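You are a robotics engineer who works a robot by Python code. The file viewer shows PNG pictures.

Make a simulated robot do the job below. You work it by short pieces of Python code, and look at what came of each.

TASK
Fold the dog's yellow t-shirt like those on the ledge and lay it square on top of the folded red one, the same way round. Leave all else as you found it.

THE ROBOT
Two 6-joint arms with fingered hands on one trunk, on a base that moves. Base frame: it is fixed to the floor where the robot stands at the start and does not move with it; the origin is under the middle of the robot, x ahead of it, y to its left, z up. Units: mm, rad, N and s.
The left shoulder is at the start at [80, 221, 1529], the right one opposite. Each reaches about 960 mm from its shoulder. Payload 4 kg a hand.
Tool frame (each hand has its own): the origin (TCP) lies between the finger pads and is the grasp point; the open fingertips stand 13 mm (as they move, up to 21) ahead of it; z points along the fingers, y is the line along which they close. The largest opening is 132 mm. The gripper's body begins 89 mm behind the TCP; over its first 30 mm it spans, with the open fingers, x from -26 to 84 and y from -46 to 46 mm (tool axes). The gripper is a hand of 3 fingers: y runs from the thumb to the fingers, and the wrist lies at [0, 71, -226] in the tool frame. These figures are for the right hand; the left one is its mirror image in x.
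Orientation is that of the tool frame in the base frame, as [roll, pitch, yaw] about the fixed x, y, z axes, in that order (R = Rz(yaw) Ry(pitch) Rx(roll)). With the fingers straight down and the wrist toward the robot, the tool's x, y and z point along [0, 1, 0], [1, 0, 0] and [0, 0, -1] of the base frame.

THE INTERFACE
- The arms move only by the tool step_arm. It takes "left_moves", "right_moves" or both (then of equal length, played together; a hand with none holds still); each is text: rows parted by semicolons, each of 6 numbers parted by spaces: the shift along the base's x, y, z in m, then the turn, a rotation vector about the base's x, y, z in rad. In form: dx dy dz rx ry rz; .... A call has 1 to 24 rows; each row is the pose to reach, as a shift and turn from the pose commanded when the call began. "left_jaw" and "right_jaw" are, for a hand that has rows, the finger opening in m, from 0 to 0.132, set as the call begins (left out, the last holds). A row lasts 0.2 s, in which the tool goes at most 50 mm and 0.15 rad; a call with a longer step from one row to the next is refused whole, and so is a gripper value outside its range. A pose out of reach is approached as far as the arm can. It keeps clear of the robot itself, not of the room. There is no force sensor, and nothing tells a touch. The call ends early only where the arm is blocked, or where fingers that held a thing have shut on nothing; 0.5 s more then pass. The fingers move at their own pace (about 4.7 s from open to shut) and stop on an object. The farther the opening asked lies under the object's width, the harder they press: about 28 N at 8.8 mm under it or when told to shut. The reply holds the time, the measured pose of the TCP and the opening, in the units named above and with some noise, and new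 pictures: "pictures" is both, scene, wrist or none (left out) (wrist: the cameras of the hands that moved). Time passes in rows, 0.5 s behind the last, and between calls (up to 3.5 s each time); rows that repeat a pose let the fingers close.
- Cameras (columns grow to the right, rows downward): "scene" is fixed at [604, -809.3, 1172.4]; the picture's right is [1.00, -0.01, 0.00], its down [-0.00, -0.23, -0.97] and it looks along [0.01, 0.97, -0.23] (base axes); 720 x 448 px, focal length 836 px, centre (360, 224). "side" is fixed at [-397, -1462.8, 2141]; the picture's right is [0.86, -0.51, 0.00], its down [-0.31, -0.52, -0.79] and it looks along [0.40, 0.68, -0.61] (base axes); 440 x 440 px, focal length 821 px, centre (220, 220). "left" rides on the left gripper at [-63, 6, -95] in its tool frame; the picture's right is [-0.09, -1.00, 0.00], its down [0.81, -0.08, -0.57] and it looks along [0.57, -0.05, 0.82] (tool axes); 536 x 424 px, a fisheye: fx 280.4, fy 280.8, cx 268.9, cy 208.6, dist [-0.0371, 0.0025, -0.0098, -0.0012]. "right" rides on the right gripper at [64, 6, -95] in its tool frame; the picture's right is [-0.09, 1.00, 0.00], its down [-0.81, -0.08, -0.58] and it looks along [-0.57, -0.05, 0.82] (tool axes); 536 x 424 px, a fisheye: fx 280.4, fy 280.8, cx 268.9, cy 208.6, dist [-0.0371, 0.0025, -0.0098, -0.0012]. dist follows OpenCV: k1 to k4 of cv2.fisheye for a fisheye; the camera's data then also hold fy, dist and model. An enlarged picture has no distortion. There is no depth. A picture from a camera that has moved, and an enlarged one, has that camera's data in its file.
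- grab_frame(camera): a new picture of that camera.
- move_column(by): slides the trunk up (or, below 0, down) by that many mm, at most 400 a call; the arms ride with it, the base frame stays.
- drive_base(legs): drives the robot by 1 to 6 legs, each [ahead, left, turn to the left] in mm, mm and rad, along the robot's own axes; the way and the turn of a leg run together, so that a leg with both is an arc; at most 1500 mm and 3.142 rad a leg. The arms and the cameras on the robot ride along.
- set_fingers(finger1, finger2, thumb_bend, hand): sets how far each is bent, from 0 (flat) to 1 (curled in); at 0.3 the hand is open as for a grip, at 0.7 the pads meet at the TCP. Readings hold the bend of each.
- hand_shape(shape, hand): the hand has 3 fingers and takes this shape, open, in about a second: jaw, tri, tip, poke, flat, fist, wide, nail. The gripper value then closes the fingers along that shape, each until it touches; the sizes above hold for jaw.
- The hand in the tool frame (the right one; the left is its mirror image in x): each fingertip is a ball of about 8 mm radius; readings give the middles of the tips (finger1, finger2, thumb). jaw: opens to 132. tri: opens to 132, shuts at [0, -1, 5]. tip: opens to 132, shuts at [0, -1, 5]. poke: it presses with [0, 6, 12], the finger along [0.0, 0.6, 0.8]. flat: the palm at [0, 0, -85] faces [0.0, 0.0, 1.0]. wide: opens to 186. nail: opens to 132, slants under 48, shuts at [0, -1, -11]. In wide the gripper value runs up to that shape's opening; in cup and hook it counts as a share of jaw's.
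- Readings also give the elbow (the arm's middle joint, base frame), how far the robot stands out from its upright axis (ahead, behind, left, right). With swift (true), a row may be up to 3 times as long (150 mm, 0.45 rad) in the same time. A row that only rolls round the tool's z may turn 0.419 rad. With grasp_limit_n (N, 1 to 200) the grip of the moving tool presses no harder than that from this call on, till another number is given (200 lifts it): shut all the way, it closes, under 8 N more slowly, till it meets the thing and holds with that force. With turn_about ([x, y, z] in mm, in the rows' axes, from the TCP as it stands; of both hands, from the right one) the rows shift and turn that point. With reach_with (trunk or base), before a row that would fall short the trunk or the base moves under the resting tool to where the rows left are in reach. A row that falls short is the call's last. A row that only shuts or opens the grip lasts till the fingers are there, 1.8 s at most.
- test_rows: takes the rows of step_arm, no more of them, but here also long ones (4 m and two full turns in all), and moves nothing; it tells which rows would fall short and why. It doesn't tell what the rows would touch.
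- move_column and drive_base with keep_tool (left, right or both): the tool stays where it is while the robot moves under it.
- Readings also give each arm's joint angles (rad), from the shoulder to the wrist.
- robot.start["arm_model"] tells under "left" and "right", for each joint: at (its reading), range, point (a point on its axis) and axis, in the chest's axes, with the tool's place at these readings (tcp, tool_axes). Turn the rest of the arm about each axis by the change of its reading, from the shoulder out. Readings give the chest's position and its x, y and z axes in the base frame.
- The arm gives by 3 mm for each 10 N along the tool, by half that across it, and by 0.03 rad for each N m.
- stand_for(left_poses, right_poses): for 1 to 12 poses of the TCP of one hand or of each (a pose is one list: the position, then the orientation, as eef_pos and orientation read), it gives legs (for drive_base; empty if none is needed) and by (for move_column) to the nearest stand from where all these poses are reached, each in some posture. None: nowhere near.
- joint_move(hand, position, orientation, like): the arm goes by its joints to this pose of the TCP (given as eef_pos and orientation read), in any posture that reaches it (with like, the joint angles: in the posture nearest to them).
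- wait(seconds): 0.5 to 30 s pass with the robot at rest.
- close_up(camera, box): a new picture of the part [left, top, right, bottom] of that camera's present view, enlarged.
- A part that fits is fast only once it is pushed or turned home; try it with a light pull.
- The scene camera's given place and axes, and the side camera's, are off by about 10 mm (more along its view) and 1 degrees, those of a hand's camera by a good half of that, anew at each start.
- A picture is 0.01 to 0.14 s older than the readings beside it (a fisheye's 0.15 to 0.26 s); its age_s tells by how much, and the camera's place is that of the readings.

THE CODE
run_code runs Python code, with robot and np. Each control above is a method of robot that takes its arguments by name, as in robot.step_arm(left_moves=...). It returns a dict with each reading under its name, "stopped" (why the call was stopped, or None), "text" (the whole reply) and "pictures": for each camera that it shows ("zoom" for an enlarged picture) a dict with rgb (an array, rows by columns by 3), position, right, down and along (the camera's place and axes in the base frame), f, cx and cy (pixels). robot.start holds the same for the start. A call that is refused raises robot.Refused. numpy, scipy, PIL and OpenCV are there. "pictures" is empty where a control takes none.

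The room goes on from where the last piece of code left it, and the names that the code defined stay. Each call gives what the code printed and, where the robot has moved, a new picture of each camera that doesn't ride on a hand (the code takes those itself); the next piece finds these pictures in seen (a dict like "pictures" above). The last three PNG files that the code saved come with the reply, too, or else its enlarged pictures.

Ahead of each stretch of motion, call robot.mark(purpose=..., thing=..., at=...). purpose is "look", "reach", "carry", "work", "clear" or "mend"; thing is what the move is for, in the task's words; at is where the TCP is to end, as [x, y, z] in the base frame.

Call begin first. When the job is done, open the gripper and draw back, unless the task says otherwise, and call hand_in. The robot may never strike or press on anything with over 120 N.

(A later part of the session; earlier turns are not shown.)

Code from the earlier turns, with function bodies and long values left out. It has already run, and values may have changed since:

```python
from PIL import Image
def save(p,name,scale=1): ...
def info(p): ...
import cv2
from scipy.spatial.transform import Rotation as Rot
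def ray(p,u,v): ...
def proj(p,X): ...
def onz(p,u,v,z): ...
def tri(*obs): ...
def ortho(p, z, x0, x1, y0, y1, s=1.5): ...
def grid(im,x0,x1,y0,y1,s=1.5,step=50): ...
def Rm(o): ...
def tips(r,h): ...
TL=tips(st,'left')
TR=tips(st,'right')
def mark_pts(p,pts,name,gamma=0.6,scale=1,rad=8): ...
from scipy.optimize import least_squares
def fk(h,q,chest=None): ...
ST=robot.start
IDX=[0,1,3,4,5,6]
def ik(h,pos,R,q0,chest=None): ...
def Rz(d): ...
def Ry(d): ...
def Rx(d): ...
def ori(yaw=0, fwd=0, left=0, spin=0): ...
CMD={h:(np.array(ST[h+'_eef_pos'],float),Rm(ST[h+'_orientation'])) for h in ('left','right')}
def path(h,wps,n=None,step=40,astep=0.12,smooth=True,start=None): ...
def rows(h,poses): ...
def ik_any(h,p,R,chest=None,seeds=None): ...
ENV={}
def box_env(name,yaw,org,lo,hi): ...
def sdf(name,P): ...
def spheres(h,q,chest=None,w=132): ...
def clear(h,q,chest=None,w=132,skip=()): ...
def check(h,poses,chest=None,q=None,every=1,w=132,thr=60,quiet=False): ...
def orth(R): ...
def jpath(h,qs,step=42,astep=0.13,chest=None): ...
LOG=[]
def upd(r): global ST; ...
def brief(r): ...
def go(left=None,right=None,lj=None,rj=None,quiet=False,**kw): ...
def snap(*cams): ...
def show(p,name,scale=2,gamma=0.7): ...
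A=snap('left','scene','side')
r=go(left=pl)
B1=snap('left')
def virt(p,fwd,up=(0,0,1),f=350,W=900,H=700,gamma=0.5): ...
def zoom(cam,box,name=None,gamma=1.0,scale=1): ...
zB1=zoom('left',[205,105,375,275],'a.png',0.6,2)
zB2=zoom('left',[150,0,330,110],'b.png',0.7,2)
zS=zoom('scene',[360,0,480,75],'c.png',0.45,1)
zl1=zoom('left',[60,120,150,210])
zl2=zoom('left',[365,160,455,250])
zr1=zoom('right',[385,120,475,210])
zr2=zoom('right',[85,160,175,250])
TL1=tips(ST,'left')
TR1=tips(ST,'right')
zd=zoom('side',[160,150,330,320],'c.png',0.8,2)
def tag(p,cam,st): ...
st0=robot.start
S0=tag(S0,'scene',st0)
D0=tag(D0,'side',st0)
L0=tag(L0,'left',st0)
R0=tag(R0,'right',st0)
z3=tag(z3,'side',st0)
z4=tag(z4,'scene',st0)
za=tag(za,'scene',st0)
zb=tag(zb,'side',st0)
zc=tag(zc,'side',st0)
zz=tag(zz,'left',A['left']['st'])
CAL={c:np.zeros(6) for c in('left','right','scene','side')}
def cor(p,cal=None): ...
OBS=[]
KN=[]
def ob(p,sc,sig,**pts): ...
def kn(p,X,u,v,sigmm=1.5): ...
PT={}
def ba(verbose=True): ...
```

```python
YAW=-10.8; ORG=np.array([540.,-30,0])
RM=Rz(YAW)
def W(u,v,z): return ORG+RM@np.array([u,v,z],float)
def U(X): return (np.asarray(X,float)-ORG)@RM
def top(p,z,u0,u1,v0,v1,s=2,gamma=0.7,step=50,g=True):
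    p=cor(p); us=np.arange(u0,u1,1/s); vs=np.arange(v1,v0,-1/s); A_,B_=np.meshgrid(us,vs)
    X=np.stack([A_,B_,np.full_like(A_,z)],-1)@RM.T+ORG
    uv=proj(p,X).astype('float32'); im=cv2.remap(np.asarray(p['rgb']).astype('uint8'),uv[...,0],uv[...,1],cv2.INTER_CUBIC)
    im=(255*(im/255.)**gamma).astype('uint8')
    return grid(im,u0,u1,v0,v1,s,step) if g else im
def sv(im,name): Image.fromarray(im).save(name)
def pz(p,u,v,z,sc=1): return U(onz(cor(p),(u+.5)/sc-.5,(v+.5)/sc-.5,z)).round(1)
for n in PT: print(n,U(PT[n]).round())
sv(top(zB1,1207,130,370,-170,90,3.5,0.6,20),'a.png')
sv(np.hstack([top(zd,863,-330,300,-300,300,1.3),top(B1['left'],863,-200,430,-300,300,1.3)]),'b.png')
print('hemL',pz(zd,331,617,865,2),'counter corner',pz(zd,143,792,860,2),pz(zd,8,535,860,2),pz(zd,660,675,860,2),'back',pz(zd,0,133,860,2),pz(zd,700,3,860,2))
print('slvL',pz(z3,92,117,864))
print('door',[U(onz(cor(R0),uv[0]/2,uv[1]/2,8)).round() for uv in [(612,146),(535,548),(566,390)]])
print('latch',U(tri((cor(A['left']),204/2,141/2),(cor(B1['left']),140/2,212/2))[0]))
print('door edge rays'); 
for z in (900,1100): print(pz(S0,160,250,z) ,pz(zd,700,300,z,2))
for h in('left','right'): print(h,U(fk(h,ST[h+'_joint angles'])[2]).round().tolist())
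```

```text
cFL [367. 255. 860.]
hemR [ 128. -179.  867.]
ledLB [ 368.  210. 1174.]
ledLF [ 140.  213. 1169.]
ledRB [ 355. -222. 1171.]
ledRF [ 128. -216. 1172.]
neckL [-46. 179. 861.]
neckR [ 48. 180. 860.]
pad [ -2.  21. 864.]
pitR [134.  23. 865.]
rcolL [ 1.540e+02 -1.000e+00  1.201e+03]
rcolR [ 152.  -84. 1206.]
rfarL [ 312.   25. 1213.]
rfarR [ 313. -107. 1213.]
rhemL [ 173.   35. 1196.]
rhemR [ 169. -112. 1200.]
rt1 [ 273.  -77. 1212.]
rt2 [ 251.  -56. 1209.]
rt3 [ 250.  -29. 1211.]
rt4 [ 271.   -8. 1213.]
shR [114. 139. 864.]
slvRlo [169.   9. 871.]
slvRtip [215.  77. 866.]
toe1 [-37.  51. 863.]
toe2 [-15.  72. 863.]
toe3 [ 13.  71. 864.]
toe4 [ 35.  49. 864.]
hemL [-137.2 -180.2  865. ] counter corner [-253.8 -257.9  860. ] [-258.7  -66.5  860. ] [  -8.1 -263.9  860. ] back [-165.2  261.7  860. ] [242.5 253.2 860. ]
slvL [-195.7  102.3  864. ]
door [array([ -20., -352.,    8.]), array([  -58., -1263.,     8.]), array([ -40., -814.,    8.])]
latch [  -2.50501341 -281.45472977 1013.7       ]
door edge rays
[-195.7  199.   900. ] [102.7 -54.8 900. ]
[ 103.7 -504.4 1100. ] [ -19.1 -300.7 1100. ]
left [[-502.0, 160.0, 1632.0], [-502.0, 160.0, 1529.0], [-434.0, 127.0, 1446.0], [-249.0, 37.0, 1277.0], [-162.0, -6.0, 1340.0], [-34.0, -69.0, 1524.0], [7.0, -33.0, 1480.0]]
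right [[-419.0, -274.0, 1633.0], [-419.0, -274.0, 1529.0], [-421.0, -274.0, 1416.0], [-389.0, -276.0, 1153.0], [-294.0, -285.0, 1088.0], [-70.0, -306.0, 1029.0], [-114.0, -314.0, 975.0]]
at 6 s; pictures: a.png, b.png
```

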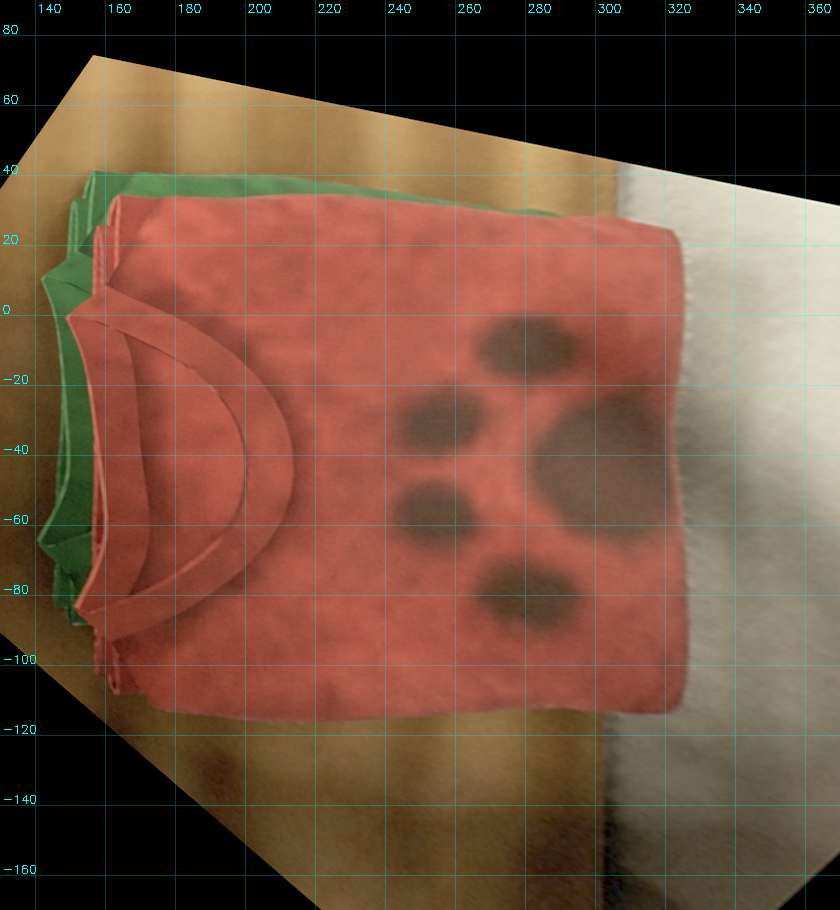

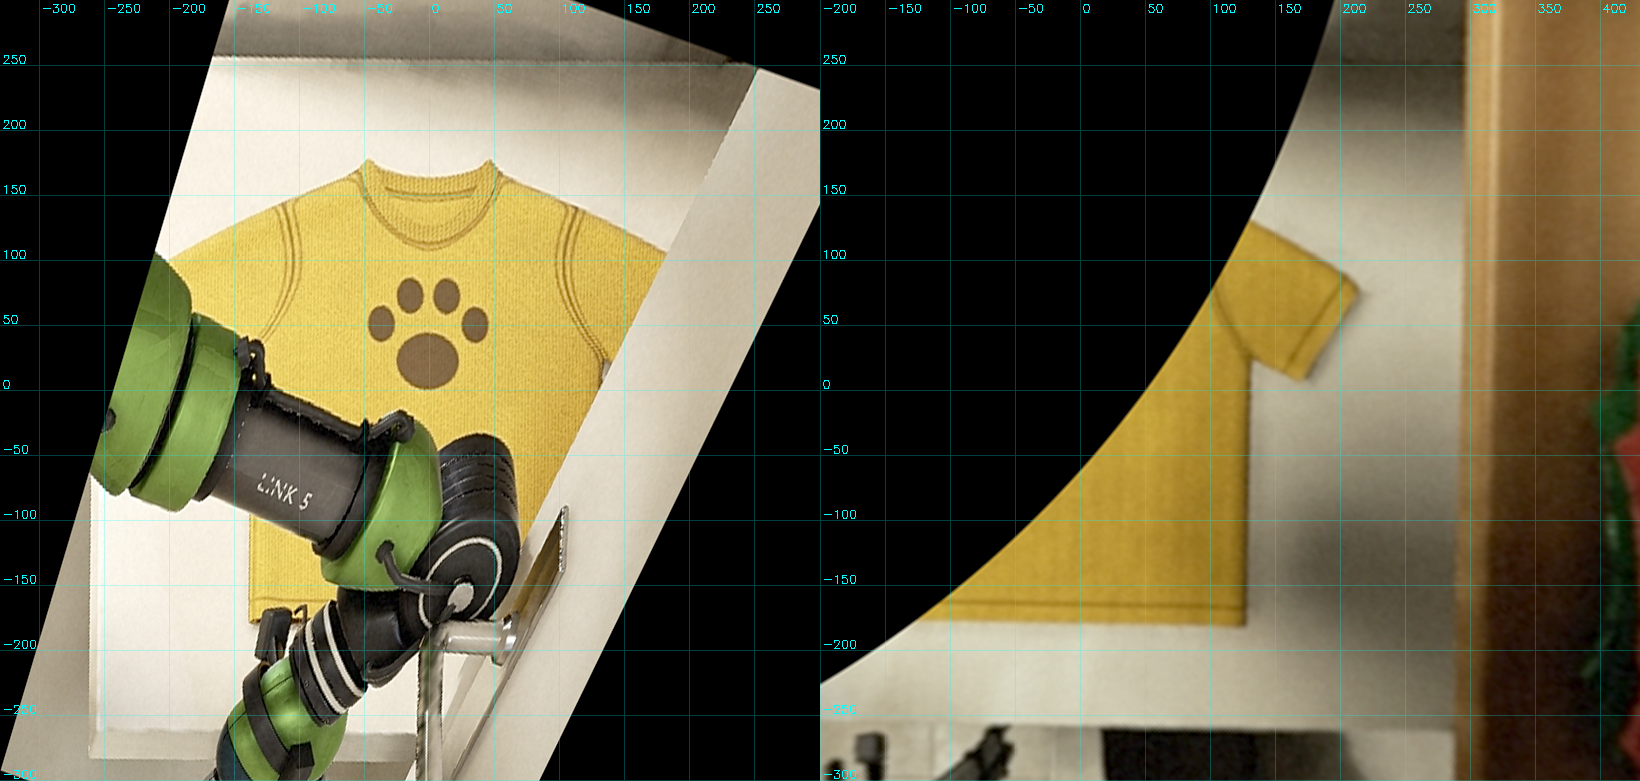

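```python
ENV.clear()
def envU(n,lo,hi): box_env(n,YAW,ORG[:2],lo,hi)
envU('ledge',(128,-218,1150),(370,215,1173)); envU('pile',(145,-116,1173),(322,42,1213))
envU('wallL',(-270,257,0),(500,500,2500)); envU('wallF',(368,-900,0),(600,400,2500))
envU('top',(-260,-262,828),(370,257,858)); envU('door',(-20,-1200,0),(25,-288,2100))
envU('handle',(-85,-490,1000),(-20,-338,1045)); envU('cab',(30,-400,1470),(400,257,2200))
def oU(spin=0,fwd=0,left=0): return ori(YAW,fwd,left,spin)
def armarm(ql,qr,chest=None,w=40):
    Sl,Nl=spheres('left',ql,chest,w);Sr,Nr=spheres('right',qr,chest,w)
    D=np.linalg.norm(Sl[:,None,:3]-Sr[None,:,:3],axis=-1)-Sl[:,None,3]-Sr[None,:,3]; i,j=np.unravel_index(D.argmin(),D.shape)
    return int(D[i,j]),Nl[i],Nr[j]
def probe(h,uvz,o,dz=0,w=50,thr=50,du=0):
    ch=np.array(ST['chest position'])+[0,0,dz]+RM@[du,0,0]
    qs=[q for q in ik_any(h,W(*uvz),oU(*o),ch) if q[5]<0.3 and abs(q[4])<2.0]
    print(h,uvz,o,'dz',dz,[(q[IDX].round(2).tolist(),{k:v for k,v in clear(h,q,ch,w,('top',)).items() if v[0]<thr}) for q in qs])
print(clear('left',ST['left_joint angles']));print(clear('right',ST['right_joint angles']))
for dz in (0,-80):
  for h,v,sp in(('left',140,-165),('right',-160,175)):
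    for u,z,f in((-76,875,0),(-150,1050,0),(-225,1165,0),(-225,1165,20),(-100,1040,0),(60,880,0),(60,880,-15),(-200,875,0)):
        probe(h,(u,v,z),(sp,f),dz)
```

```text
{'ledge': (147, 'finger'), 'pile': (110, 'finger'), 'wallL': (130, 'upper'), 'wallF': (244, 'finger'), 'top': (347, 'elbow'), 'door': (157, 'wrist5'), 'handle': (363, 'finger'), 'cab': (-25, 'wrist')}
{'ledge': (186, 'wrist5'), 'pile': (259, 'wrist5'), 'wallL': (474, 'elbow'), 'wallF': (375, 'wrist5'), 'top': (24, 'finger'), 'door': (-12, 'wrist5'), 'handle': (-29, 'wrist5'), 'cab': (382, 'upper')}
left (-76, 140, 875) (-165, 0) dz 0 [([-0.3, -0.05, 1.58, -0.3, -0.89, -2.66], {'wallL': (35, 'cam')})]
left (-150, 140, 1050) (-165, 0) dz 0 [([-0.32, -0.2, 2.24, -0.25, -1.39, -2.78], {'wallL': (35, 'cam')})]
left (-225, 140, 1165) (-165, 0) dz 0 []
left (-225, 140, 1165) (-165, 20) dz 0 []
left (-100, 140, 1040) (-165, 0) dz 0 [([-0.3, -0.07, 2.09, -0.24, -1.36, -2.8], {'wallL': (35, 'cam')})]
left (60, 140, 880) (-165, 0) dz 0 [([-0.27, 0.34, 1.1, -0.3, -0.79, -2.66], {'wallL': (35, 'cam')})]
left (60, 140, 880) (-165, -15) dz 0 [([-0.26, 0.56, 0.78, -0.24, -0.94, -2.73], {'ledge': (20, 'wrist5'), 'wallL': (35, 'cam')})]
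left (-200, 140, 875) (-165, 0) dz 0 [([-0.35, -0.37, 1.86, -0.35, -0.87, -2.57], {'wallL': (35, 'cam')})]
right (-76, -160, 875) (175, 0) dz 0 [([-0.23, -0.21, 1.74, -0.4, -0.93, -2.5], {})]
right (-150, -160, 1050) (175, 0) dz 0 [([-0.36, -0.35, 2.36, -0.39, -1.43, -2.57], {})]
right (-225, -160, 1165) (175, 0) dz 0 []
right (-225, -160, 1165) (175, 20) dz 0 []
right (-100, -160, 1040) (175, 0) dz 0 [([-0.26, -0.24, 2.24, -0.34, -1.39, -2.65], {})]
right (60, -160, 880) (175, 0) dz 0 [([-0.1, 0.13, 1.39, -0.31, -0.88, -2.65], {'door': (47, 'cam')})]
right (60, -160, 880) (175, -15) dz 0 [([-0.06, 0.3, 1.19, -0.18, -1.09, -2.76], {'ledge': (22, 'wrist5')})]
right (-200, -160, 875) (175, 0) dz 0 [([-0.49, -0.49, 1.94, -0.57, -0.99, -2.17], {})]
left (-76, 140, 875) (-165, 0) dz -80 [([-0.3, -0.06, 1.82, -0.26, -1.11, -2.74], {'wallL': (35, 'cam')})]
left (-150, 140, 1050) (-165, 0) dz -80 [([-0.32, -0.08, 2.39, -0.25, -1.65, -2.85], {'wallL': (35, 'cam')})]
left (-225, 140, 1165) (-165, 0) dz -80 []
left (-225, 140, 1165) (-165, 20) dz -80 []
left (-100, 140, 1040) (-165, 0) dz -80 [([-0.3, 0.03, 2.24, -0.24, -1.6, -2.86], {'wallL': (35, 'cam')})]
left (60, 140, 880) (-165, 0) dz -80 [([-0.27, 0.31, 1.38, -0.25, -1.03, -2.75], {'wallL': (35, 'cam')})]
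left (60, 140, 880) (-165, -15) dz -80 [([-0.26, 0.49, 1.12, -0.21, -1.22, -2.8], {'ledge': (20, 'wrist5'), 'wallL': (35, 'cam')})]
left (-200, 140, 875) (-165, 0) dz -80 [([-0.35, -0.39, 2.11, -0.3, -1.09, -2.66], {'wallL': (35, 'cam')})]
right (-76, -160, 875) (175, 0) dz -80 [([-0.23, -0.22, 1.98, -0.35, -1.15, -2.59], {})]
right (-150, -160, 1050) (175, 0) dz -80 [([-0.36, -0.23, 2.53, -0.39, -1.7, -2.68], {})]
right (-225, -160, 1165) (175, 0) dz -80 []
right (-225, -160, 1165) (175, 20) dz -80 []
right (-100, -160, 1040) (175, 0) dz -80 [([-0.26, -0.13, 2.4, -0.34, -1.65, -2.74], {})]
right (60, -160, 880) (175, 0) dz -80 [([-0.1, 0.12, 1.63, -0.27, -1.1, -2.73], {'door': (47, 'cam')})]
right (60, -160, 880) (175, -15) dz -80 [([-0.06, 0.28, 1.45, -0.16, -1.32, -2.8], {'ledge': (22, 'wrist5')})]
right (-200, -160, 875) (175, 0) dz -80 [([-0.49, -0.52, 2.19, -0.5, -1.18, -2.29], {})]
at 6 s; pictures: none, as the robot has not moved
```

```python
for h,v,sp in(('left',130,-175),('right',-158,-180)):
    for u,z,f in((68,880,0),(70,1000,10),(85,1160,30),(-60,1020,35),(-200,885,40),(-230,885,40),(-200,885,55)):
        probe(h,(u,v,z),(sp,f),0,w=10)
def wp(u,v,z,spin,fwd=0,left=0): return (W(u,v,z),oU(spin,fwd,left))
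plR=path('right',[wp(-152,-312,885,8,10),wp(-150,-225,950,-35,18),wp(-60,-160,975,-120,10),wp(50,-158,940,-170,2),wp(65.5,-158,905,-180)],step=40,astep=0.135)
print(len(plR)); QR=check('right',plR,w=70,thr=45)
plL=path('left',[wp(35,10,1230,-135,17),wp(20,90,1060,-160,8),wp(65,128,945,-175,0),wp(70,130,905,-175)],n=len(plR))
QL=check('left',plL,w=70,thr=45,every=2)
print([armarm(a,b)[0] for a,b in zip(QL,QR)])
```

```text
left (68, 130, 880) (-175, 0) dz 0 [([-0.26, 0.36, 1.07, -0.15, -0.74, -2.91], {'wallL': (42, 'cam')})]
left (70, 130, 1000) (-175, 10) dz 0 [([-0.27, 0.23, 1.56, -0.14, -0.93, -2.94], {'ledge': (48, 'palm'), 'wallL': (42, 'cam')})]
left (85, 130, 1160) (-175, 30) dz 0 [([-0.28, 0.18, 1.96, -0.17, -0.93, -2.94], {'ledge': (19, 'finger'), 'wallL': (42, 'cam')})]
left (-60, 130, 1020) (-175, 35) dz 0 [([-0.33, -0.34, 2.02, -0.48, -0.43, -2.59], {'wallL': (42, 'cam')})]
left (-200, 130, 885) (-175, 40) dz 0 []
left (-230, 130, 885) (-175, 40) dz 0 []
left (-200, 130, 885) (-175, 55) dz 0 []
right (68, -158, 880) (-180, 0) dz 0 [([-0.08, 0.15, 1.36, -0.23, -0.85, -2.78], {})]
right (70, -158, 1000) (-180, 10) dz 0 [([-0.11, 0.05, 1.79, -0.27, -1.0, -2.8], {'ledge': (48, 'palm'), 'door': (48, 'cam')})]
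right (85, -158, 1160) (-180, 30) dz 0 [([-0.15, 0.02, 2.16, -0.38, -1.01, -2.82], {'ledge': (19, 'finger'), 'pile': (46, 'finger'), 'door': (45, 'cam')})]
right (-60, -158, 1020) (-180, 35) dz 0 [([-0.41, -0.47, 2.11, -1.04, -0.68, -2.04], {})]
right (-200, -158, 885) (-180, 40) dz 0 [([-1.22, -0.58, 1.7, -1.48, -1.35, -1.15], {})]
right (-230, -158, 885) (-180, 40) dz 0 [([-1.48, -0.58, 1.71, -1.37, -1.58, -1.11], {}), ([1.66, -1.03, 1.71, 1.53, -1.37, 0.69], {})]
right (-200, -158, 885) (-180, 55) dz 0 [([-1.45, -0.5, 1.47, -1.6, -1.67, -0.98], {}), ([1.69, -0.89, 1.47, 1.67, -1.61, 0.57], {})]
27
0 [ 337. -315.  847.] E9 [ 0.29 -0.15  1.6  -0.18 -2.01 -0.3 ] {'top': (27, 'finger'), 'door': (21, 'wrist5'), 'handle': (-15, 'wrist5')}
1 [ 332. -309.  882.] E13 [ 0.29 -0.25  1.8  -0.16 -2.01 -0.28] {'top': (31, 'finger'), 'handle': (26, 'wrist5')}
2 [ 333. -300.  900.] E19 [ 0.29 -0.29  1.88 -0.07 -2.01 -0.16] {'top': (38, 'finger')}
3 [ 335. -284.  916.] E22 [ 0.27 -0.33  1.95  0.04 -2.01  0.02] {'top': (28, 'finger')}
4 [ 338. -266.  928.] E21 [ 0.23 -0.35  2.    0.16 -2.01  0.21] {'top': (34, 'finger')}
5 [ 342. -248.  938.] E15 [ 0.19 -0.35  2.04  0.26 -2.01  0.41] {}
6 [ 347. -232.  946.] E6 [ 0.17 -0.34  2.06  0.36 -2.01  0.58] {}
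7 [ 351. -222.  951.] E0 [ 0.16 -0.34  2.08  0.43 -1.97  0.72] {}
8 [ 356. -215.  954.] E0 [ 0.15 -0.34  2.09  0.49 -1.93  0.87] {}
9 [ 362. -209.  958.] E0 [ 0.14 -0.34  2.09  0.55 -1.87  1.01] {}
10 [ 369. -203.  961.] E0 [ 0.12 -0.33  2.09  0.59 -1.8   1.14] {}
11 [ 377. -197.  964.] E0 [ 0.11 -0.33  2.09  0.62 -1.73  1.27] {}
12 [ 386. -192.  967.] E0 [ 0.1  -0.32  2.09  0.64 -1.66  1.4 ] {}
13 [ 396. -187.  969.] E0 [ 0.08 -0.31  2.09  0.65 -1.58  1.52] {}
14 [ 406. -183.  971.] E0 [ 0.07 -0.3   2.08  0.64 -1.49  1.65] {}
15 [ 416. -180.  973.] E0 [ 0.05 -0.29  2.07  0.63 -1.41  1.77] {}
16 [ 427. -178.  974.] E0 [ 0.03 -0.28  2.06  0.61 -1.33  1.9 ] {}
17 [ 439. -176.  975.] E0 [ 0.02 -0.26  2.04  0.57 -1.25  2.03] {}
18 [ 451. -176.  975.] E0 [ 0.01 -0.24  2.03  0.53 -1.18  2.16] {}
19 [ 464. -177.  974.] E0 [-0.02 -0.21  2.    0.45 -1.13  2.32] {}
20 [ 480. -179.  972.] E0 [-0.03 -0.17  1.96  0.36 -1.08  2.48] {}
21 [ 498. -182.  968.] E0 [-0.04 -0.12  1.9   0.27 -1.05  2.64] {}
22 [ 516. -186.  962.] E0 [-0.05 -0.07  1.84  0.18 -1.02  2.8 ] {}
23 [ 534. -189.  955.] E0 [-0.06 -0.02  1.77  0.09 -0.99  2.96] {}
24 [ 550. -193.  947.] E16 [-0.02  0.02  1.69  0.1  -0.97  3.  ] {'door': (35, 'wrist5')}
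25 [ 564. -195.  934.] E36 [ 0.02  0.06  1.61  0.15 -0.93  3.  ] {'door': (20, 'wrist5')}
26 [ 575. -197.  905.] E56 [ 0.06  0.1   1.46  0.2  -0.84  3.  ] {'top': (26, 'finger'), 'door': (7, 'wrist5')}
0 [ 604.  -53. 1304.] E0 [-0.64  0.69  1.77 -0.84 -1.86 -2.2 ] {'cab': (-18, 'wrist')}
2 [ 588.  -43. 1274.] E0 [-0.65  0.59  1.84 -0.82 -1.82 -2.21] {'cab': (11, 'wrist')}
4 [ 578.  -32. 1244.] E0 [-0.64  0.5   1.9  -0.79 -1.76 -2.22] {'cab': (41, 'wrist')}
6 [ 576.  -20. 1213.] E0 [-0.61  0.43  1.91 -0.74 -1.68 -2.25] {}
8 [ 576.   -5. 1183.] E0 [-0.57  0.37  1.91 -0.67 -1.61 -2.3 ] {}
10 [ 576.   12. 1152.] E0 [-0.53  0.31  1.9  -0.6  -1.52 -2.36] {}
12 [ 576.   28. 1121.] E0 [-0.49  0.26  1.89 -0.53 -1.43 -2.43] {}
14 [ 576.   43. 1091.] E0 [-0.44  0.22  1.85 -0.46 -1.35 -2.5 ] {}
16 [ 577.   55. 1060.] E0 [-0.41  0.19  1.81 -0.4  -1.26 -2.58] {}
18 [ 584.   65. 1030.] E0 [-0.37  0.19  1.72 -0.32 -1.18 -2.67] {}
20 [ 601.   74. 1001.] E0 [-0.32  0.23  1.6  -0.25 -1.1  -2.76] {}
22 [619.  81. 970.] E0 [-0.28  0.28  1.45 -0.18 -1.02 -2.86] {}
24 [629.  84. 939.] E0 [-0.26  0.32  1.3  -0.13 -0.93 -2.94] {'wallL': (44, 'cam')}
26 [633.  85. 905.] E0 [-0.26  0.35  1.16 -0.14 -0.82 -2.92] {'wallL': (42, 'cam'), 'top': (33, 'finger')}
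[227, 231, 229, 227, 226, 217, 208, 205, 204, 205, 198, 194, 192, 195, 192, 186, 179, 175, 177, 176, 176, 177, 178, 175, 180, 190, 199]
at 6 s; pictures: none, as the robot has not moved
```

```python
for dz in (0,-70):
  for h,v,sp in(('left',130,-175),('right',-158,-180)):
    for u,z,f in((85,1160,25),(-60,1020,20),(-195,882,10),(-195,882,20),(-195,882,28)):
        probe(h,(u,v,z),(sp,f),dz,w=10)
qr0=np.array(ST['right_joint angles'])
q1=np.array([0.27,-0.22,0,1.70,-0.20,-1.98,-0.33])
q2=np.array([0.02,-0.36,0,2.02,-0.45,-1.80,-1.0])
qe=[q for q in ik_any('right',W(65.5,-158,905),oU(180)) if q[5]<0][0]
q3=[q for q in ik_any('right',W(30,-150,965),oU(150,3)) if q[5]<0][0]
plR=jpath('right',[q1,q2,q3,qe],step=42,astep=0.14)
print(len(plR)); QR=check('right',plR,w=80,thr=45)
```

```text
left (85, 130, 1160) (-175, 25) dz 0 [([-0.27, 0.24, 1.93, -0.15, -1.05, -2.96], {'ledge': (16, 'finger'), 'wallL': (42, 'cam')})]
left (-60, 130, 1020) (-175, 20) dz 0 [([-0.31, -0.21, 2.04, -0.22, -0.81, -2.86], {'wallL': (42, 'cam')})]
left (-195, 130, 882) (-175, 10) dz 0 [([-0.37, -0.46, 1.89, -0.35, -0.61, -2.67], {'wallL': (42, 'cam')})]
left (-195, 130, 882) (-175, 20) dz 0 [([-0.41, -0.53, 1.87, -0.69, -0.39, -2.31], {'wallL': (42, 'cam')})]
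left (-195, 130, 882) (-175, 28) dz 0 [([-0.45, -0.57, 1.82, -1.31, -0.31, -1.68], {'wallL': (42, 'cam')})]
right (85, -158, 1160) (-180, 25) dz 0 [([-0.14, 0.08, 2.14, -0.33, -1.13, -2.86], {'ledge': (16, 'finger'), 'pile': (43, 'finger'), 'door': (45, 'cam')})]
right (-60, -158, 1020) (-180, 20) dz 0 [([-0.31, -0.36, 2.17, -0.55, -0.9, -2.51], {})]
right (-195, -158, 882) (-180, 10) dz 0 [([-0.6, -0.56, 1.95, -0.79, -0.87, -1.98], {})]
right (-195, -158, 882) (-180, 20) dz 0 [([-0.78, -0.6, 1.9, -1.11, -0.92, -1.63], {})]
right (-195, -158, 882) (-180, 28) dz 0 [([-0.94, -0.6, 1.83, -1.31, -1.05, -1.39], {})]
left (85, 130, 1160) (-175, 25) dz -70 [([-0.27, 0.34, 2.02, -0.14, -1.24, -2.99], {'ledge': (16, 'finger'), 'wallL': (42, 'cam')})]
left (-60, 130, 1020) (-175, 20) dz -70 [([-0.31, -0.16, 2.21, -0.19, -1.02, -2.91], {'wallL': (42, 'cam')})]
left (-195, 130, 882) (-175, 10) dz -70 [([-0.37, -0.49, 2.12, -0.27, -0.79, -2.76], {'wallL': (42, 'cam')})]
left (-195, 130, 882) (-175, 20) dz -70 [([-0.41, -0.58, 2.1, -0.48, -0.55, -2.54], {'wallL': (42, 'cam')})]
left (-195, 130, 882) (-175, 28) dz -70 [([-0.45, -0.63, 2.06, -0.86, -0.39, -2.15], {'wallL': (42, 'cam')})]
right (85, -158, 1160) (-180, 25) dz -70 [([-0.14, 0.2, 2.23, -0.3, -1.33, -2.93], {'ledge': (16, 'finger'), 'pile': (43, 'finger'), 'door': (45, 'cam')})]
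right (-60, -158, 1020) (-180, 20) dz -70 [([-0.31, -0.31, 2.34, -0.48, -1.09, -2.64], {})]
right (-195, -158, 882) (-180, 10) dz -70 [([-0.6, -0.6, 2.17, -0.7, -1.01, -2.14], {})]
right (-195, -158, 882) (-180, 20) dz -70 [([-0.78, -0.65, 2.13, -1.0, -1.01, -1.82], {})]
right (-195, -158, 882) (-180, 28) dz -70 [([-0.94, -0.67, 2.08, -1.22, -1.1, -1.58], {})]
24
0 [ 330. -310.  838.] E0 [ 0.27 -0.18  1.62 -0.2  -1.98 -0.32] {'top': (21, 'finger'), 'door': (32, 'wrist5'), 'handle': (-7, 'wrist5')}
1 [ 329. -303.  868.] E0 [ 0.25 -0.26  1.78 -0.22 -1.97 -0.38] {'top': (16, 'finger'), 'handle': (29, 'wrist5')}
2 [ 333. -296.  883.] E0 [ 0.21 -0.29  1.85 -0.27 -1.95 -0.48] {'top': (23, 'finger')}
3 [ 337. -288.  895.] E0 [ 0.17 -0.31  1.91 -0.31 -1.92 -0.57] {'top': (36, 'finger')}
4 [ 340. -281.  906.] E0 [ 0.13 -0.33  1.95 -0.35 -1.9  -0.67] {}
5 [ 342. -273.  914.] E0 [ 0.1  -0.34  1.98 -0.38 -1.87 -0.77] {}
6 [ 343. -265.  920.] E0 [ 0.06 -0.35  2.01 -0.42 -1.84 -0.87] {}
7 [ 344. -257.  924.] E0 [ 0.03 -0.36  2.02 -0.44 -1.81 -0.97] {}
8 [ 348. -249.  924.] E0 [ 0.   -0.35  2.02 -0.46 -1.78 -1.07] {}
9 [ 360. -241.  925.] E0 [-0.03 -0.33  2.   -0.48 -1.74 -1.17] {}
10 [ 376. -233.  928.] E0 [-0.05 -0.29  1.98 -0.5  -1.7  -1.28] {}
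11 [ 395. -225.  931.] E0 [-0.08 -0.25  1.95 -0.51 -1.66 -1.38] {}
12 [ 415. -217.  935.] E0 [-0.1  -0.21  1.92 -0.52 -1.62 -1.48] {}
13 [ 436. -209.  940.] E0 [-0.12 -0.16  1.89 -0.54 -1.57 -1.59] {'door': (38, 'finger')}
14 [ 458. -202.  945.] E0 [-0.15 -0.11  1.86 -0.55 -1.53 -1.69] {'door': (40, 'finger')}
15 [ 479. -195.  951.] E0 [-0.17 -0.07  1.83 -0.56 -1.48 -1.8 ] {}
16 [ 500. -189.  958.] E0 [-0.18 -0.02  1.79 -0.57 -1.43 -1.9 ] {}
17 [ 519. -184.  963.] E0 [-0.2   0.02  1.75 -0.57 -1.38 -2.01] {}
18 [ 536. -182.  966.] E0 [-0.21  0.06  1.71 -0.58 -1.33 -2.12] {}
19 [ 545. -185.  962.] E0 [-0.21  0.08  1.68 -0.58 -1.27 -2.24] {}
20 [ 552. -188.  955.] E0 [-0.21  0.09  1.63 -0.56 -1.2  -2.36] {}
21 [ 560. -189.  945.] E0 [-0.2   0.11  1.59 -0.51 -1.13 -2.49] {}
22 [ 568. -190.  929.] E0 [-0.17  0.12  1.53 -0.41 -1.04 -2.64] {}
23 [ 575. -197.  905.] E0 [-0.08  0.13  1.46 -0.22 -0.92 -2.8 ] {'top': (33, 'finger')}
at 6 s; pictures: none, as the robot has not moved
```

```python
def onu(p,uu,vv,u,sc=1):
    o,d=ray(cor(p),(uu+.5)/sc-.5,(vv+.5)/sc-.5); o=U(o); d=d@RM; return (o+d*(u-o[0])/d[0]).round()
print('rose',onu(zd,735,540,-22,2),'bend',onu(zd,622,565,-75,2),'end',onu(zd,730,750,-75,2))
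for j0,j4 in((0.22,-0.15),(0.21,-0.1),(0.2,-0.05)):
    q1=np.array([j0,-0.22,0,1.70,j4,-1.97,-0.36]); p,R,pts=fk('right',q1); print(U(p).round(),U(pts[5]).round(),clear('right',q1,w=100))
q1=np.array([0.21,-0.22,0,1.70,-0.12,-1.97,-0.36]); q2=np.array([0.0,-0.36,0,2.02,-0.42,-1.80,-1.0])
plR=jpath('right',[q1,q2,q3,qe],step=43,astep=0.145)
print(len(plR)); QR=check('right',plR,w=80,thr=45,every=2)
print([U(fk('right',q)[2][5]).round().tolist() for q in QR[:4]])
plL=path('left',[wp(35,10,1230,-135,17),wp(20,90,1060,-160,8),wp(65,128,945,-175,0),wp(70,130,905,-175)],n=len(plR))
QL=check('left',plL,quiet=True)
print(min(armarm(a,b)[0] for a,b in zip(QL,QR)))
if len(plR)<=24: print(robot.test_rows(left_moves=rows('left',plL),right_moves=rows('right',plR))['text'])
```

```text
rose [ -22. -355. 1014.] bend [ -75. -358. 1018.] end [ -75. -467. 1009.]
[-153. -285.  852.] [-126. -283. 1086.] {'ledge': (207, 'wrist5'), 'pile': (267, 'wrist5'), 'wallL': (466, 'cam'), 'wallF': (431, 'wrist5'), 'top': (-8, 'finger'), 'door': (44, 'wrist5'), 'handle': (18, 'wrist5'), 'cab': (352, 'wrist5')}
[-153. -271.  852.] [-126. -280. 1086.] {'ledge': (206, 'wrist5'), 'pile': (266, 'wrist5'), 'wallL': (457, 'cam'), 'wallF': (431, 'wrist5'), 'top': (-6, 'finger'), 'door': (44, 'wrist5'), 'handle': (20, 'wrist5'), 'cab': (352, 'wrist5')}
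[-153. -256.  852.] [-126. -277. 1086.] {'ledge': (206, 'wrist5'), 'pile': (264, 'wrist5'), 'wallL': (448, 'cam'), 'wallF': (431, 'wrist5'), 'top': (-7, 'finger'), 'door': (44, 'wrist5'), 'handle': (22, 'wrist5'), 'cab': (352, 'wrist5')}
23
0 [ 340. -289.  828.] E0 [ 0.25 -0.14  1.55 -0.13 -1.98 -0.32] {'top': (-1, 'finger'), 'door': (21, 'wrist5'), 'handle': (-11, 'wrist5')}
2 [ 341. -263.  876.] E0 [ 0.16 -0.28  1.82 -0.17 -1.94 -0.47] {'top': (16, 'finger')}
4 [ 344. -256.  903.] E0 [ 0.09 -0.33  1.94 -0.29 -1.89 -0.67] {'top': (29, 'finger')}
6 [ 345. -248.  920.] E0 [ 0.03 -0.36  2.01 -0.38 -1.83 -0.88] {'top': (43, 'finger')}
8 [ 351. -236.  924.] E0 [-0.03 -0.35  2.01 -0.44 -1.77 -1.1 ] {'top': (44, 'finger')}
10 [ 385. -222.  929.] E0 [-0.08 -0.27  1.97 -0.48 -1.68 -1.32] {}
12 [ 427. -207.  937.] E0 [-0.12 -0.18  1.91 -0.52 -1.59 -1.54] {}
14 [ 472. -194.  949.] E0 [-0.16 -0.08  1.84 -0.55 -1.5  -1.76] {}
16 [ 515. -184.  962.] E0 [-0.2   0.01  1.76 -0.57 -1.39 -1.98] {}
18 [ 543. -184.  963.] E0 [-0.21  0.08  1.68 -0.58 -1.28 -2.22] {}
20 [ 559. -190.  946.] E0 [-0.2   0.11  1.59 -0.51 -1.13 -2.48] {}
22 [ 575. -197.  905.] E0 [-0.08  0.13  1.46 -0.22 -0.92 -2.8 ] {'top': (33, 'finger')}
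[[-103.0, -294.0, 1060.0], [-130.0, -277.0, 1092.0], [-143.0, -266.0, 1112.0], [-152.0, -257.0, 1127.0]]
97
every row is in reach
left fingertips at the last pose, as now bent (base frame): [[561.0, 103.0, 899.0], [558.0, 80.0, 899.0], [708.0, 77.0, 900.0]]
right fingertips at the last pose, as now bent (base frame): [[499.0, -195.0, 901.0], [504.0, -171.0, 901.0], [648.0, -211.0, 901.0]]
at 6 s; pictures: scene, side
```

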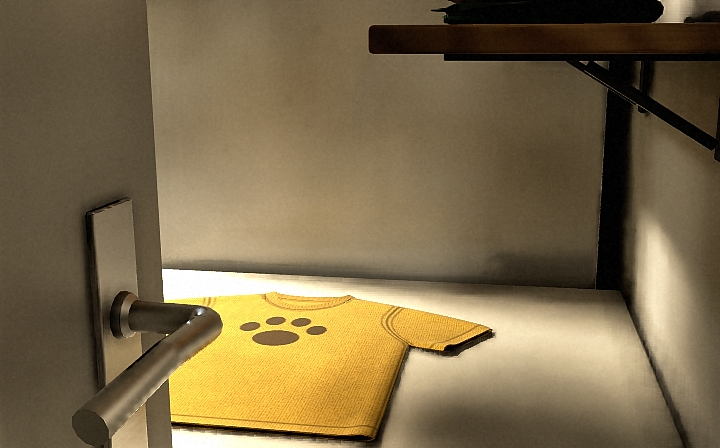

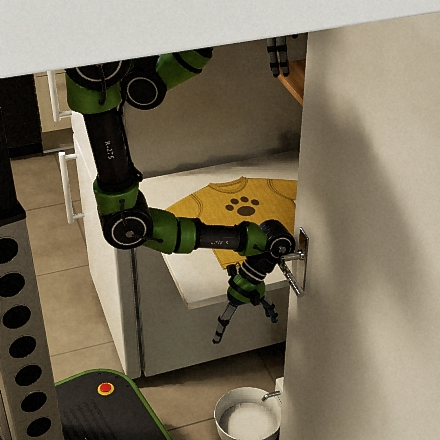

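```python
q1=np.array([0.23,-0.22,0,1.70,-0.25,-1.97,-0.36]); q2=np.array([0.0,-0.36,0,2.03,-0.46,-1.80,-1.0])
plR=jpath('right',[q1,q2,q3,qe],step=42,astep=0.143)
QR=check('right',plR,quiet=True)
cl=[clear('right',q,w=max(56,132-6*i)) for i,q in enumerate(QR)]
print(len(plR),[c['top'][0] for c in cl],[c['door'][0] for c in cl])
assert min(c['top'][0] for c in cl)>12 and len(plR)<=24
plL=path('left',[wp(35,10,1230,-135,17),wp(20,90,1060,-160,8),wp(65,128,945,-175,0),wp(70,130,905,-175)],n=len(plR))
robot.mark(purpose='reach',thing="yellow t-shirt, far fold line at shoulder and hem",at=W(70,130,885).tolist())
r=go(left=plL,right=plR,lj=56,rj=56)
print(r['left_fingertips'],r['right_fingertips'],r['left_bend'])
C=snap('left','right','scene','side'); show(C['left'],'a.png'); show(C['right'],'b.png')
zC=zoom('scene',[300,270,460,448],'c.png',0.7,1.5)
```

```text
23 [14, 9, 25, 41, 53, 59, 58, 56, 52, 50, 52, 57, 63, 69, 76, 84, 91, 93, 89, 81, 71, 56, 33] [28, 52, 58, 66, 77, 90, 97, 93, 85, 75, 68, 62, 44, 41, 54, 69, 63, 63, 64, 63, 63, 62, 53]
Traceback (most recent call last):
  File "code22", line 7, in <module>
    assert min(c['top'][0] for c in cl)>12 and len(plR)<=24
           ^^^^^^^^^^^^^^^^^^^^^^^^^^^^^^^^^^^^^^^^^^^^^^^^
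AssertionError
at 6 s; pictures: none, as the robot has not moved
```

```python
q1=np.array([0.235,-0.23,0,1.73,-0.29,-1.97,-0.36]); q2=np.array([0.0,-0.36,0,2.04,-0.49,-1.80,-1.0])
plR=jpath('right',[q1,q2,q3,qe],step=42,astep=0.143)
QR=check('right',plR,quiet=True)
cl=[clear('right',q,w=max(56,132-6*i)) for i,q in enumerate(QR)]
print(len(plR),[c['top'][0] for c in cl],[c['door'][0] for c in cl])
assert min(c['top'][0] for c in cl)>14 and len(plR)<=24
plL=path('left',[wp(35,10,1230,-135,17),wp(20,90,1060,-160,8),wp(65,128,945,-175,0),wp(70,130,905,-175)],n=len(plR))
robot.mark(purpose='reach',thing="yellow t-shirt, far fold line at shoulder and hem",at=W(70,130,885).tolist())
r=go(left=plL,right=plR,lj=56,rj=56)
print(r['left_fingertips'],r['right_fingertips'],r['left_bend'])
C=snap('left','right','scene','side'); show(C['left'],'a.png'); show(C['right'],'b.png')
zC=zoom('scene',[300,270,460,448],'c.png',0.7,1.5)
```

```text
23 [22, 21, 31, 45, 57, 65, 69, 65, 60, 56, 56, 60, 65, 71, 78, 85, 91, 93, 90, 81, 70, 56, 33] [26, 52, 55, 59, 69, 81, 95, 92, 84, 74, 67, 61, 43, 39, 52, 68, 63, 63, 64, 63, 63, 63, 53]
t 12.2 stopped None
  left [632.8, 84.6, 904.2] cmd [633.1  84.6 905. ] w 55.8 q [-0.26  0.33  1.19 -0.14 -0.84 -2.92] rot err [0.002 0.003 0.005]
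  right [574.5, -196.7, 905.3] cmd [ 574.7 -197.5  905. ] w 55.5 q [-0.09  0.11  1.48 -0.23 -0.93 -2.79] rot err [ 0.001 -0.004 -0.005]
  chest [3.9, -0.4, 1528.4]
[[-11.7, 36.1, 5.0], [11.8, 36.0, 6.3], [-0.3, -37.5, 4.6]] [[12.4, 35.6, 4.9], [-11.5, 36.3, 5.4], [-0.4, -36.3, 4.3]] [0.53, 0.53, 0.53]
snap left 12
snap right 13
snap scene 14
snap side 15
zoom scene 16 c.png
at 12 s; pictures: scene, side, a.png, b.png, c.png
```

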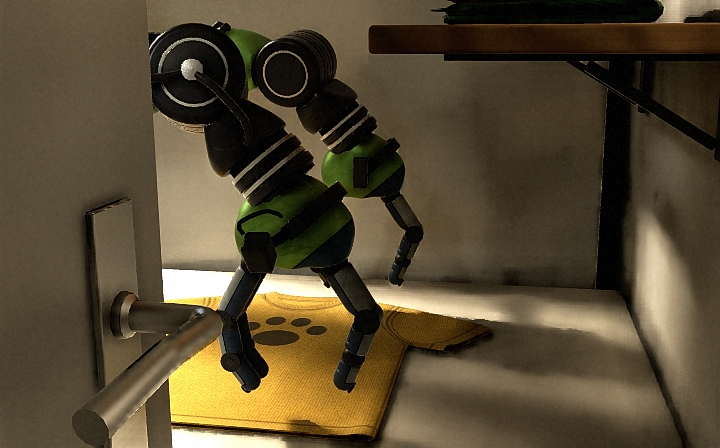

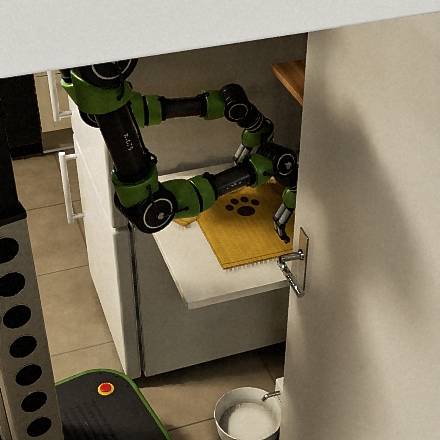

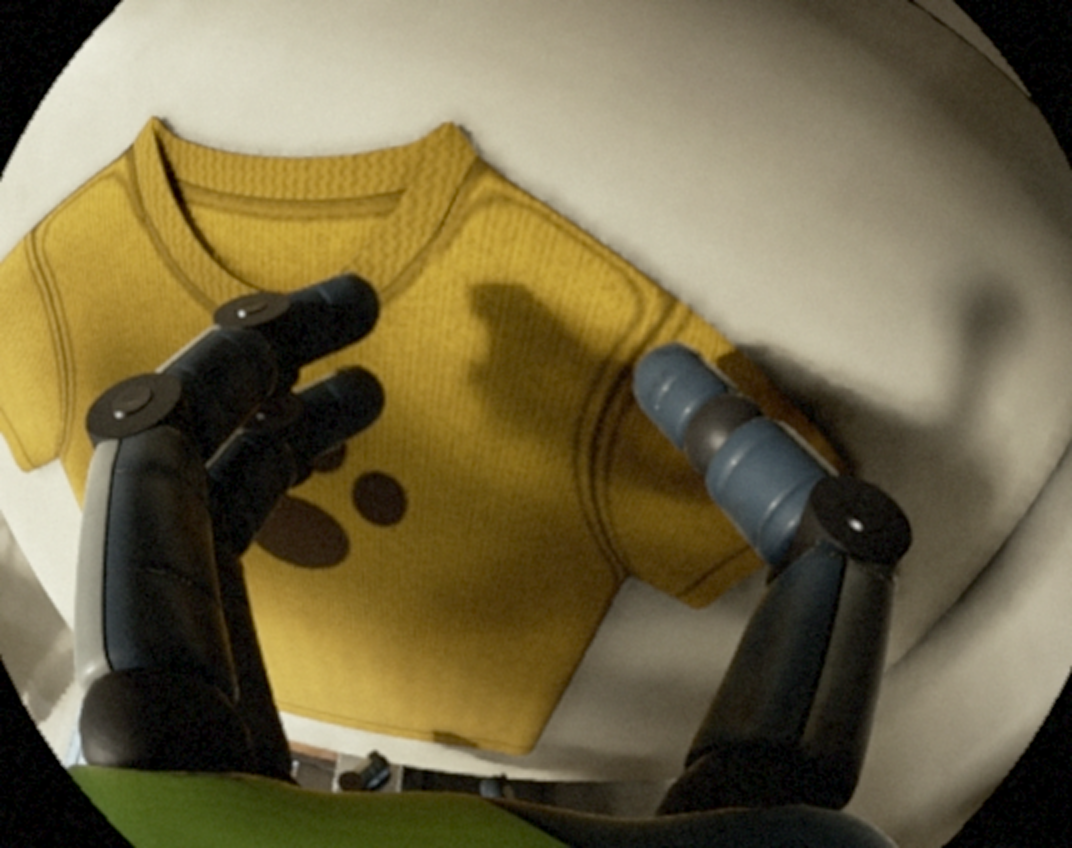

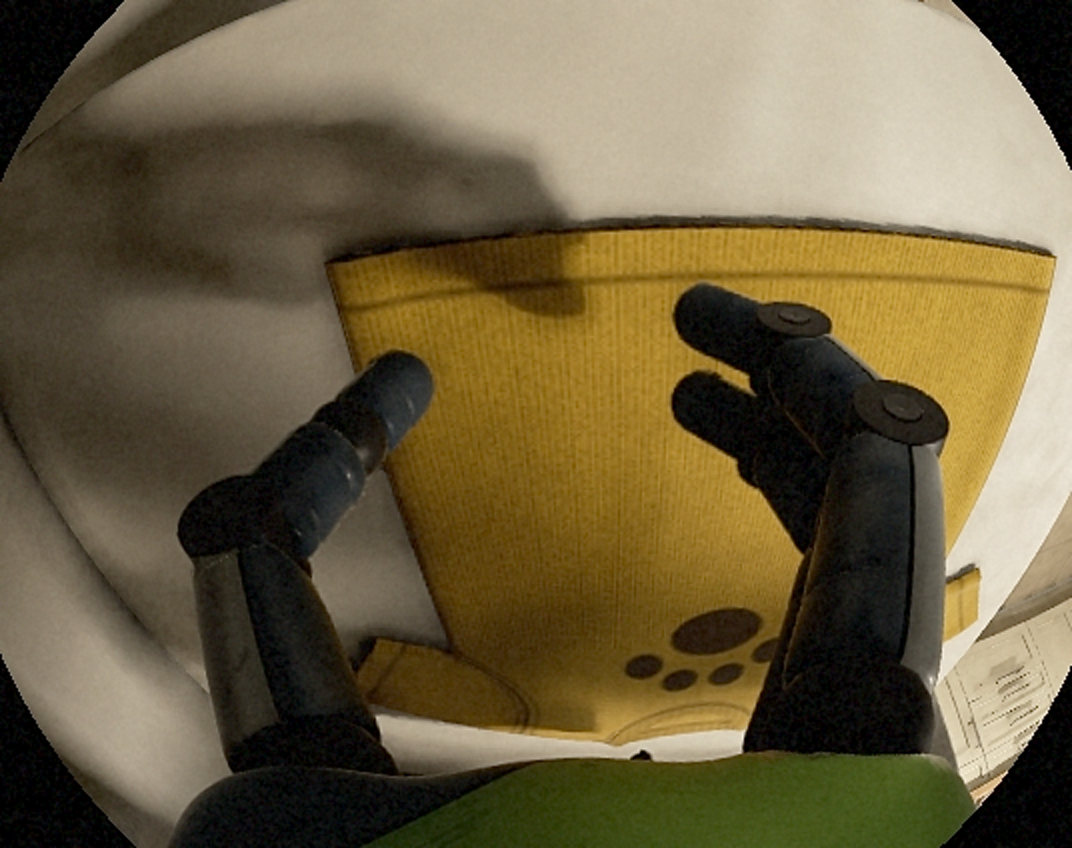

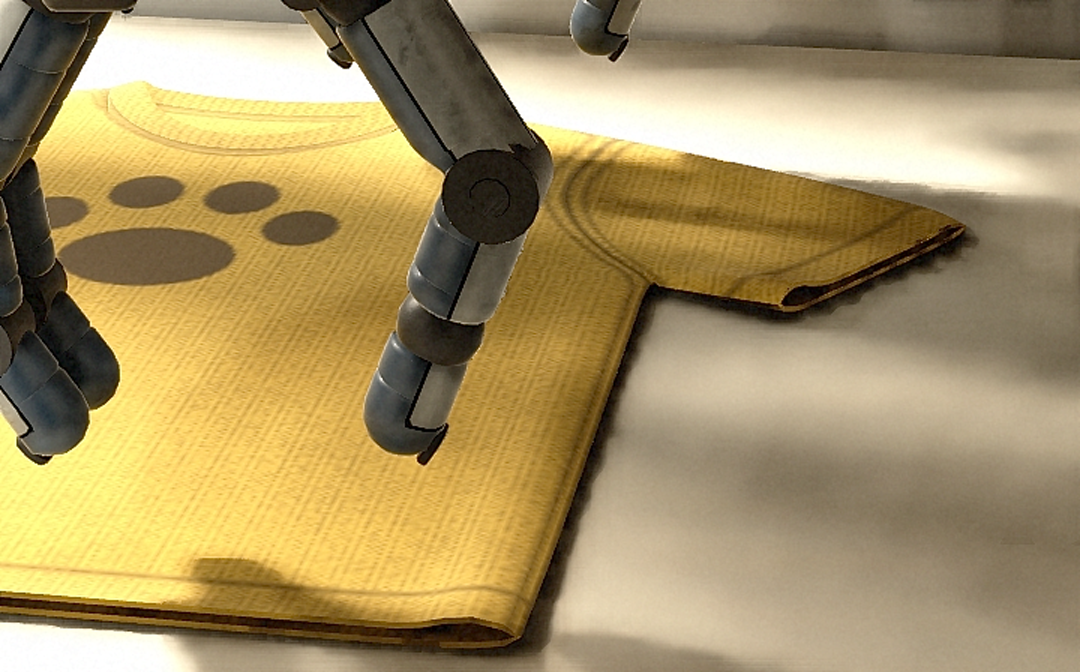

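```python
ob(C['left'],2,1.2,neckL=(156,118),neckR=(450,123),toe4=(379,498),hemR=(530,753),pitR=(627,575),slvRlo=(699,607),shR=(680,303),slvLlo=(25,470))
ob(C['right'],2,1.0,hemR=(328,264),hemL=(1055,258),pad=(716,631),toe4=(644,667),toe3=(679,680),toe2=(726,674),pitR=(450,652),slvRlo=(376,640),slvLlo=(978,569))
ob(zC,1.5,2,pad=(147,256),toe2=(147,191),toe3=(241,197),toe4=(300,228))
ob(zC,1.5,4,hemR=(521,633),pitR=(650,287),slvRtip=(965,228),slvRlo=(783,297))
ob(zd,2,1.5,hemL=(331,617))
TLc=tips(ST,'left');TRc=tips(ST,'right')
kn(zC,TRc[2],400/1.5,420/1.5,1); kn(zC,TRc[0],55/1.5,420/1.5,1); kn(zC,TLc[2],597/1.5,32/1.5,1)
kn(C['left'],TLc[0],348/2,304/2);kn(C['left'],TLc[1],355/2,395/2);kn(C['left'],TLc[2],670/2,380/2)
kn(C['right'],TRc[0],705/2,314/2);kn(C['right'],TRc[1],700/2,400/2);kn(C['right'],TRc[2],400/2,384/2)
ba(False); print({c:(CAL[c][:3].round(1),np.degrees(CAL[c][3:]).round(2)) for c in CAL})
for n in PT: print(n,U(PT[n]).round(1))
sv(np.hstack([top(C['left'],863,-230,230,-230,230,1.7),top(C['right'],863,-230,230,-230,230,1.7)]),'a.png')
```

```text
{'left': (array([ 2. , -6.4, -6.7]), array([0.01, 0.22, 0.27])), 'right': (array([  2.5,  -2.4, -10.8]), array([ 0.39, -0.13,  0.29])), 'scene': (array([ 2.2, -4.2, -5.4]), array([ 0.18, -0.05, -0.82])), 'side': (array([-1.2,  2.7,  0.8]), array([ 0.35, -0.19, -0.03]))}
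cFL [367.4 255.1 860. ]
hemR [ 128.2 -180.   866.6]
ledLB [ 368.9  211.2 1173.2]
ledLF [ 139.6  213.2 1169. ]
ledRB [ 356.6 -221.7 1170.8]
ledRF [ 129.2 -216.8 1171.3]
neckL [-46.  176.9 862.6]
neckR [ 46.3 175.7 863.3]
pad [ -1.8  20.5 864.3]
pitR [133.6  22.5 864.4]
rcolL [ 1.5430e+02 -2.0000e-01  1.2005e+03]
rcolR [ 153.   -83.8 1205.6]
rfarL [ 312.3   25.7 1212.5]
rfarR [ 313.5 -106.7 1213. ]
rhemL [ 173.2   35.6 1195.7]
rhemR [ 169.2 -112.1 1200. ]
rt1 [ 274.1  -76.6 1211.8]
rt2 [ 251.5  -55.5 1209.2]
rt3 [ 251.2  -28.3 1210.4]
rt4 [ 271.8   -7.2 1212.6]
shR [113.5 138.7 864.6]
slvRlo [169.8   8.4 868.2]
slvRtip [215.5  77.2 865.6]
toe1 [-37.5  49.8 864. ]
toe2 [-15.2  70.9 864.2]
toe3 [ 12.8  70.4 864.4]
toe4 [ 34.3  48.4 864.5]
hemL [-136.8 -177.1  863.9]
slvLlo [-174.3   13.   866.5]
at 12 s; pictures: a.png
```

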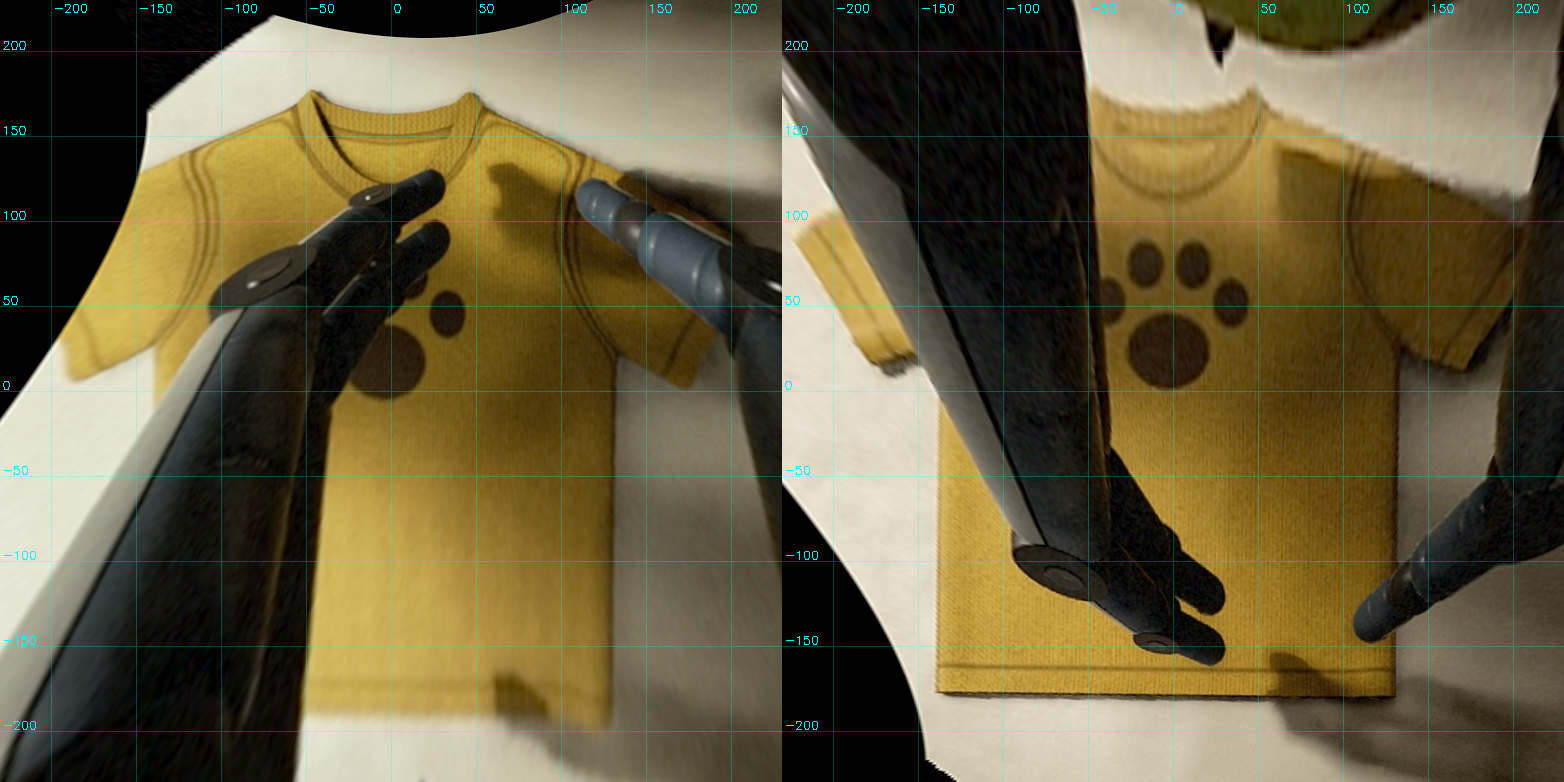

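```python
def line(h,uvz,o=None,n=None,step=20): return path(h,[(W(*uvz),oU(*o) if o is not None else None)],n=n,step=step)
def ease(h,wps,n):
    # path with a slow end
    fine=path(h,wps,n=200); t=np.linspace(0,1,n+1)[1:]; s=np.sin(t*np.pi/2)
    return [fine[min(199,int(round(x*200))-1)] for x in s]
def dev(r):
    for h in('left','right'): print(h,'U',U(r[h+'_eef_pos']).round(1),'dev',(np.array(r[h+'_eef_pos'])-CMD[h][0]).round(1),'w',r[h+'_width'],r[h+'_fingertips'],r[h+'_bend'])
robot.mark(purpose='reach',thing="yellow t-shirt, far fold line at shoulder and hem",at=W(70,130,874).tolist())
r=go(left=ease('left',[wp(70,130,874,-175)],5),right=ease('right',[wp(66,-158,874,180)],5),lj=50,rj=50)
dev(r)
zC2=zoom('scene',[200,330,400,448],'c.png',0.7,1.5)
```

```text
t 13.5 stopped None
  left [633.3, 84.2, 876.0] cmd [633.1  84.6 874. ] w 49.2 q [-0.26  0.35  1.07 -0.16 -0.74 -2.9 ] rot err [0.002 0.003 0.003]
  right [574.8, -197.0, 875.9] cmd [ 575.2 -197.6  874. ] w 49.5 q [-0.09  0.13  1.38 -0.24 -0.84 -2.76] rot err [ 0.001 -0.004 -0.005]
  chest [3.0, -0.3, 1528.6]
left U [ 70.2 129.7 876. ] dev [ 0.2 -0.4  2. ] w 49.2 [[-12.1, 33.4, 5.0], [11.5, 33.1, 5.1], [-0.8, -34.0, 4.0]] [0.55, 0.55, 0.55]
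right U [  65.5 -157.5  875.9] dev [-0.4  0.6  1.9] w 49.5 [[12.0, 32.7, 4.7], [-11.8, 33.0, 4.5], [-0.2, -34.3, 3.7]] [0.55, 0.55, 0.55]
zoom scene 17 c.png
at 13 s; pictures: scene, side, c.png
```

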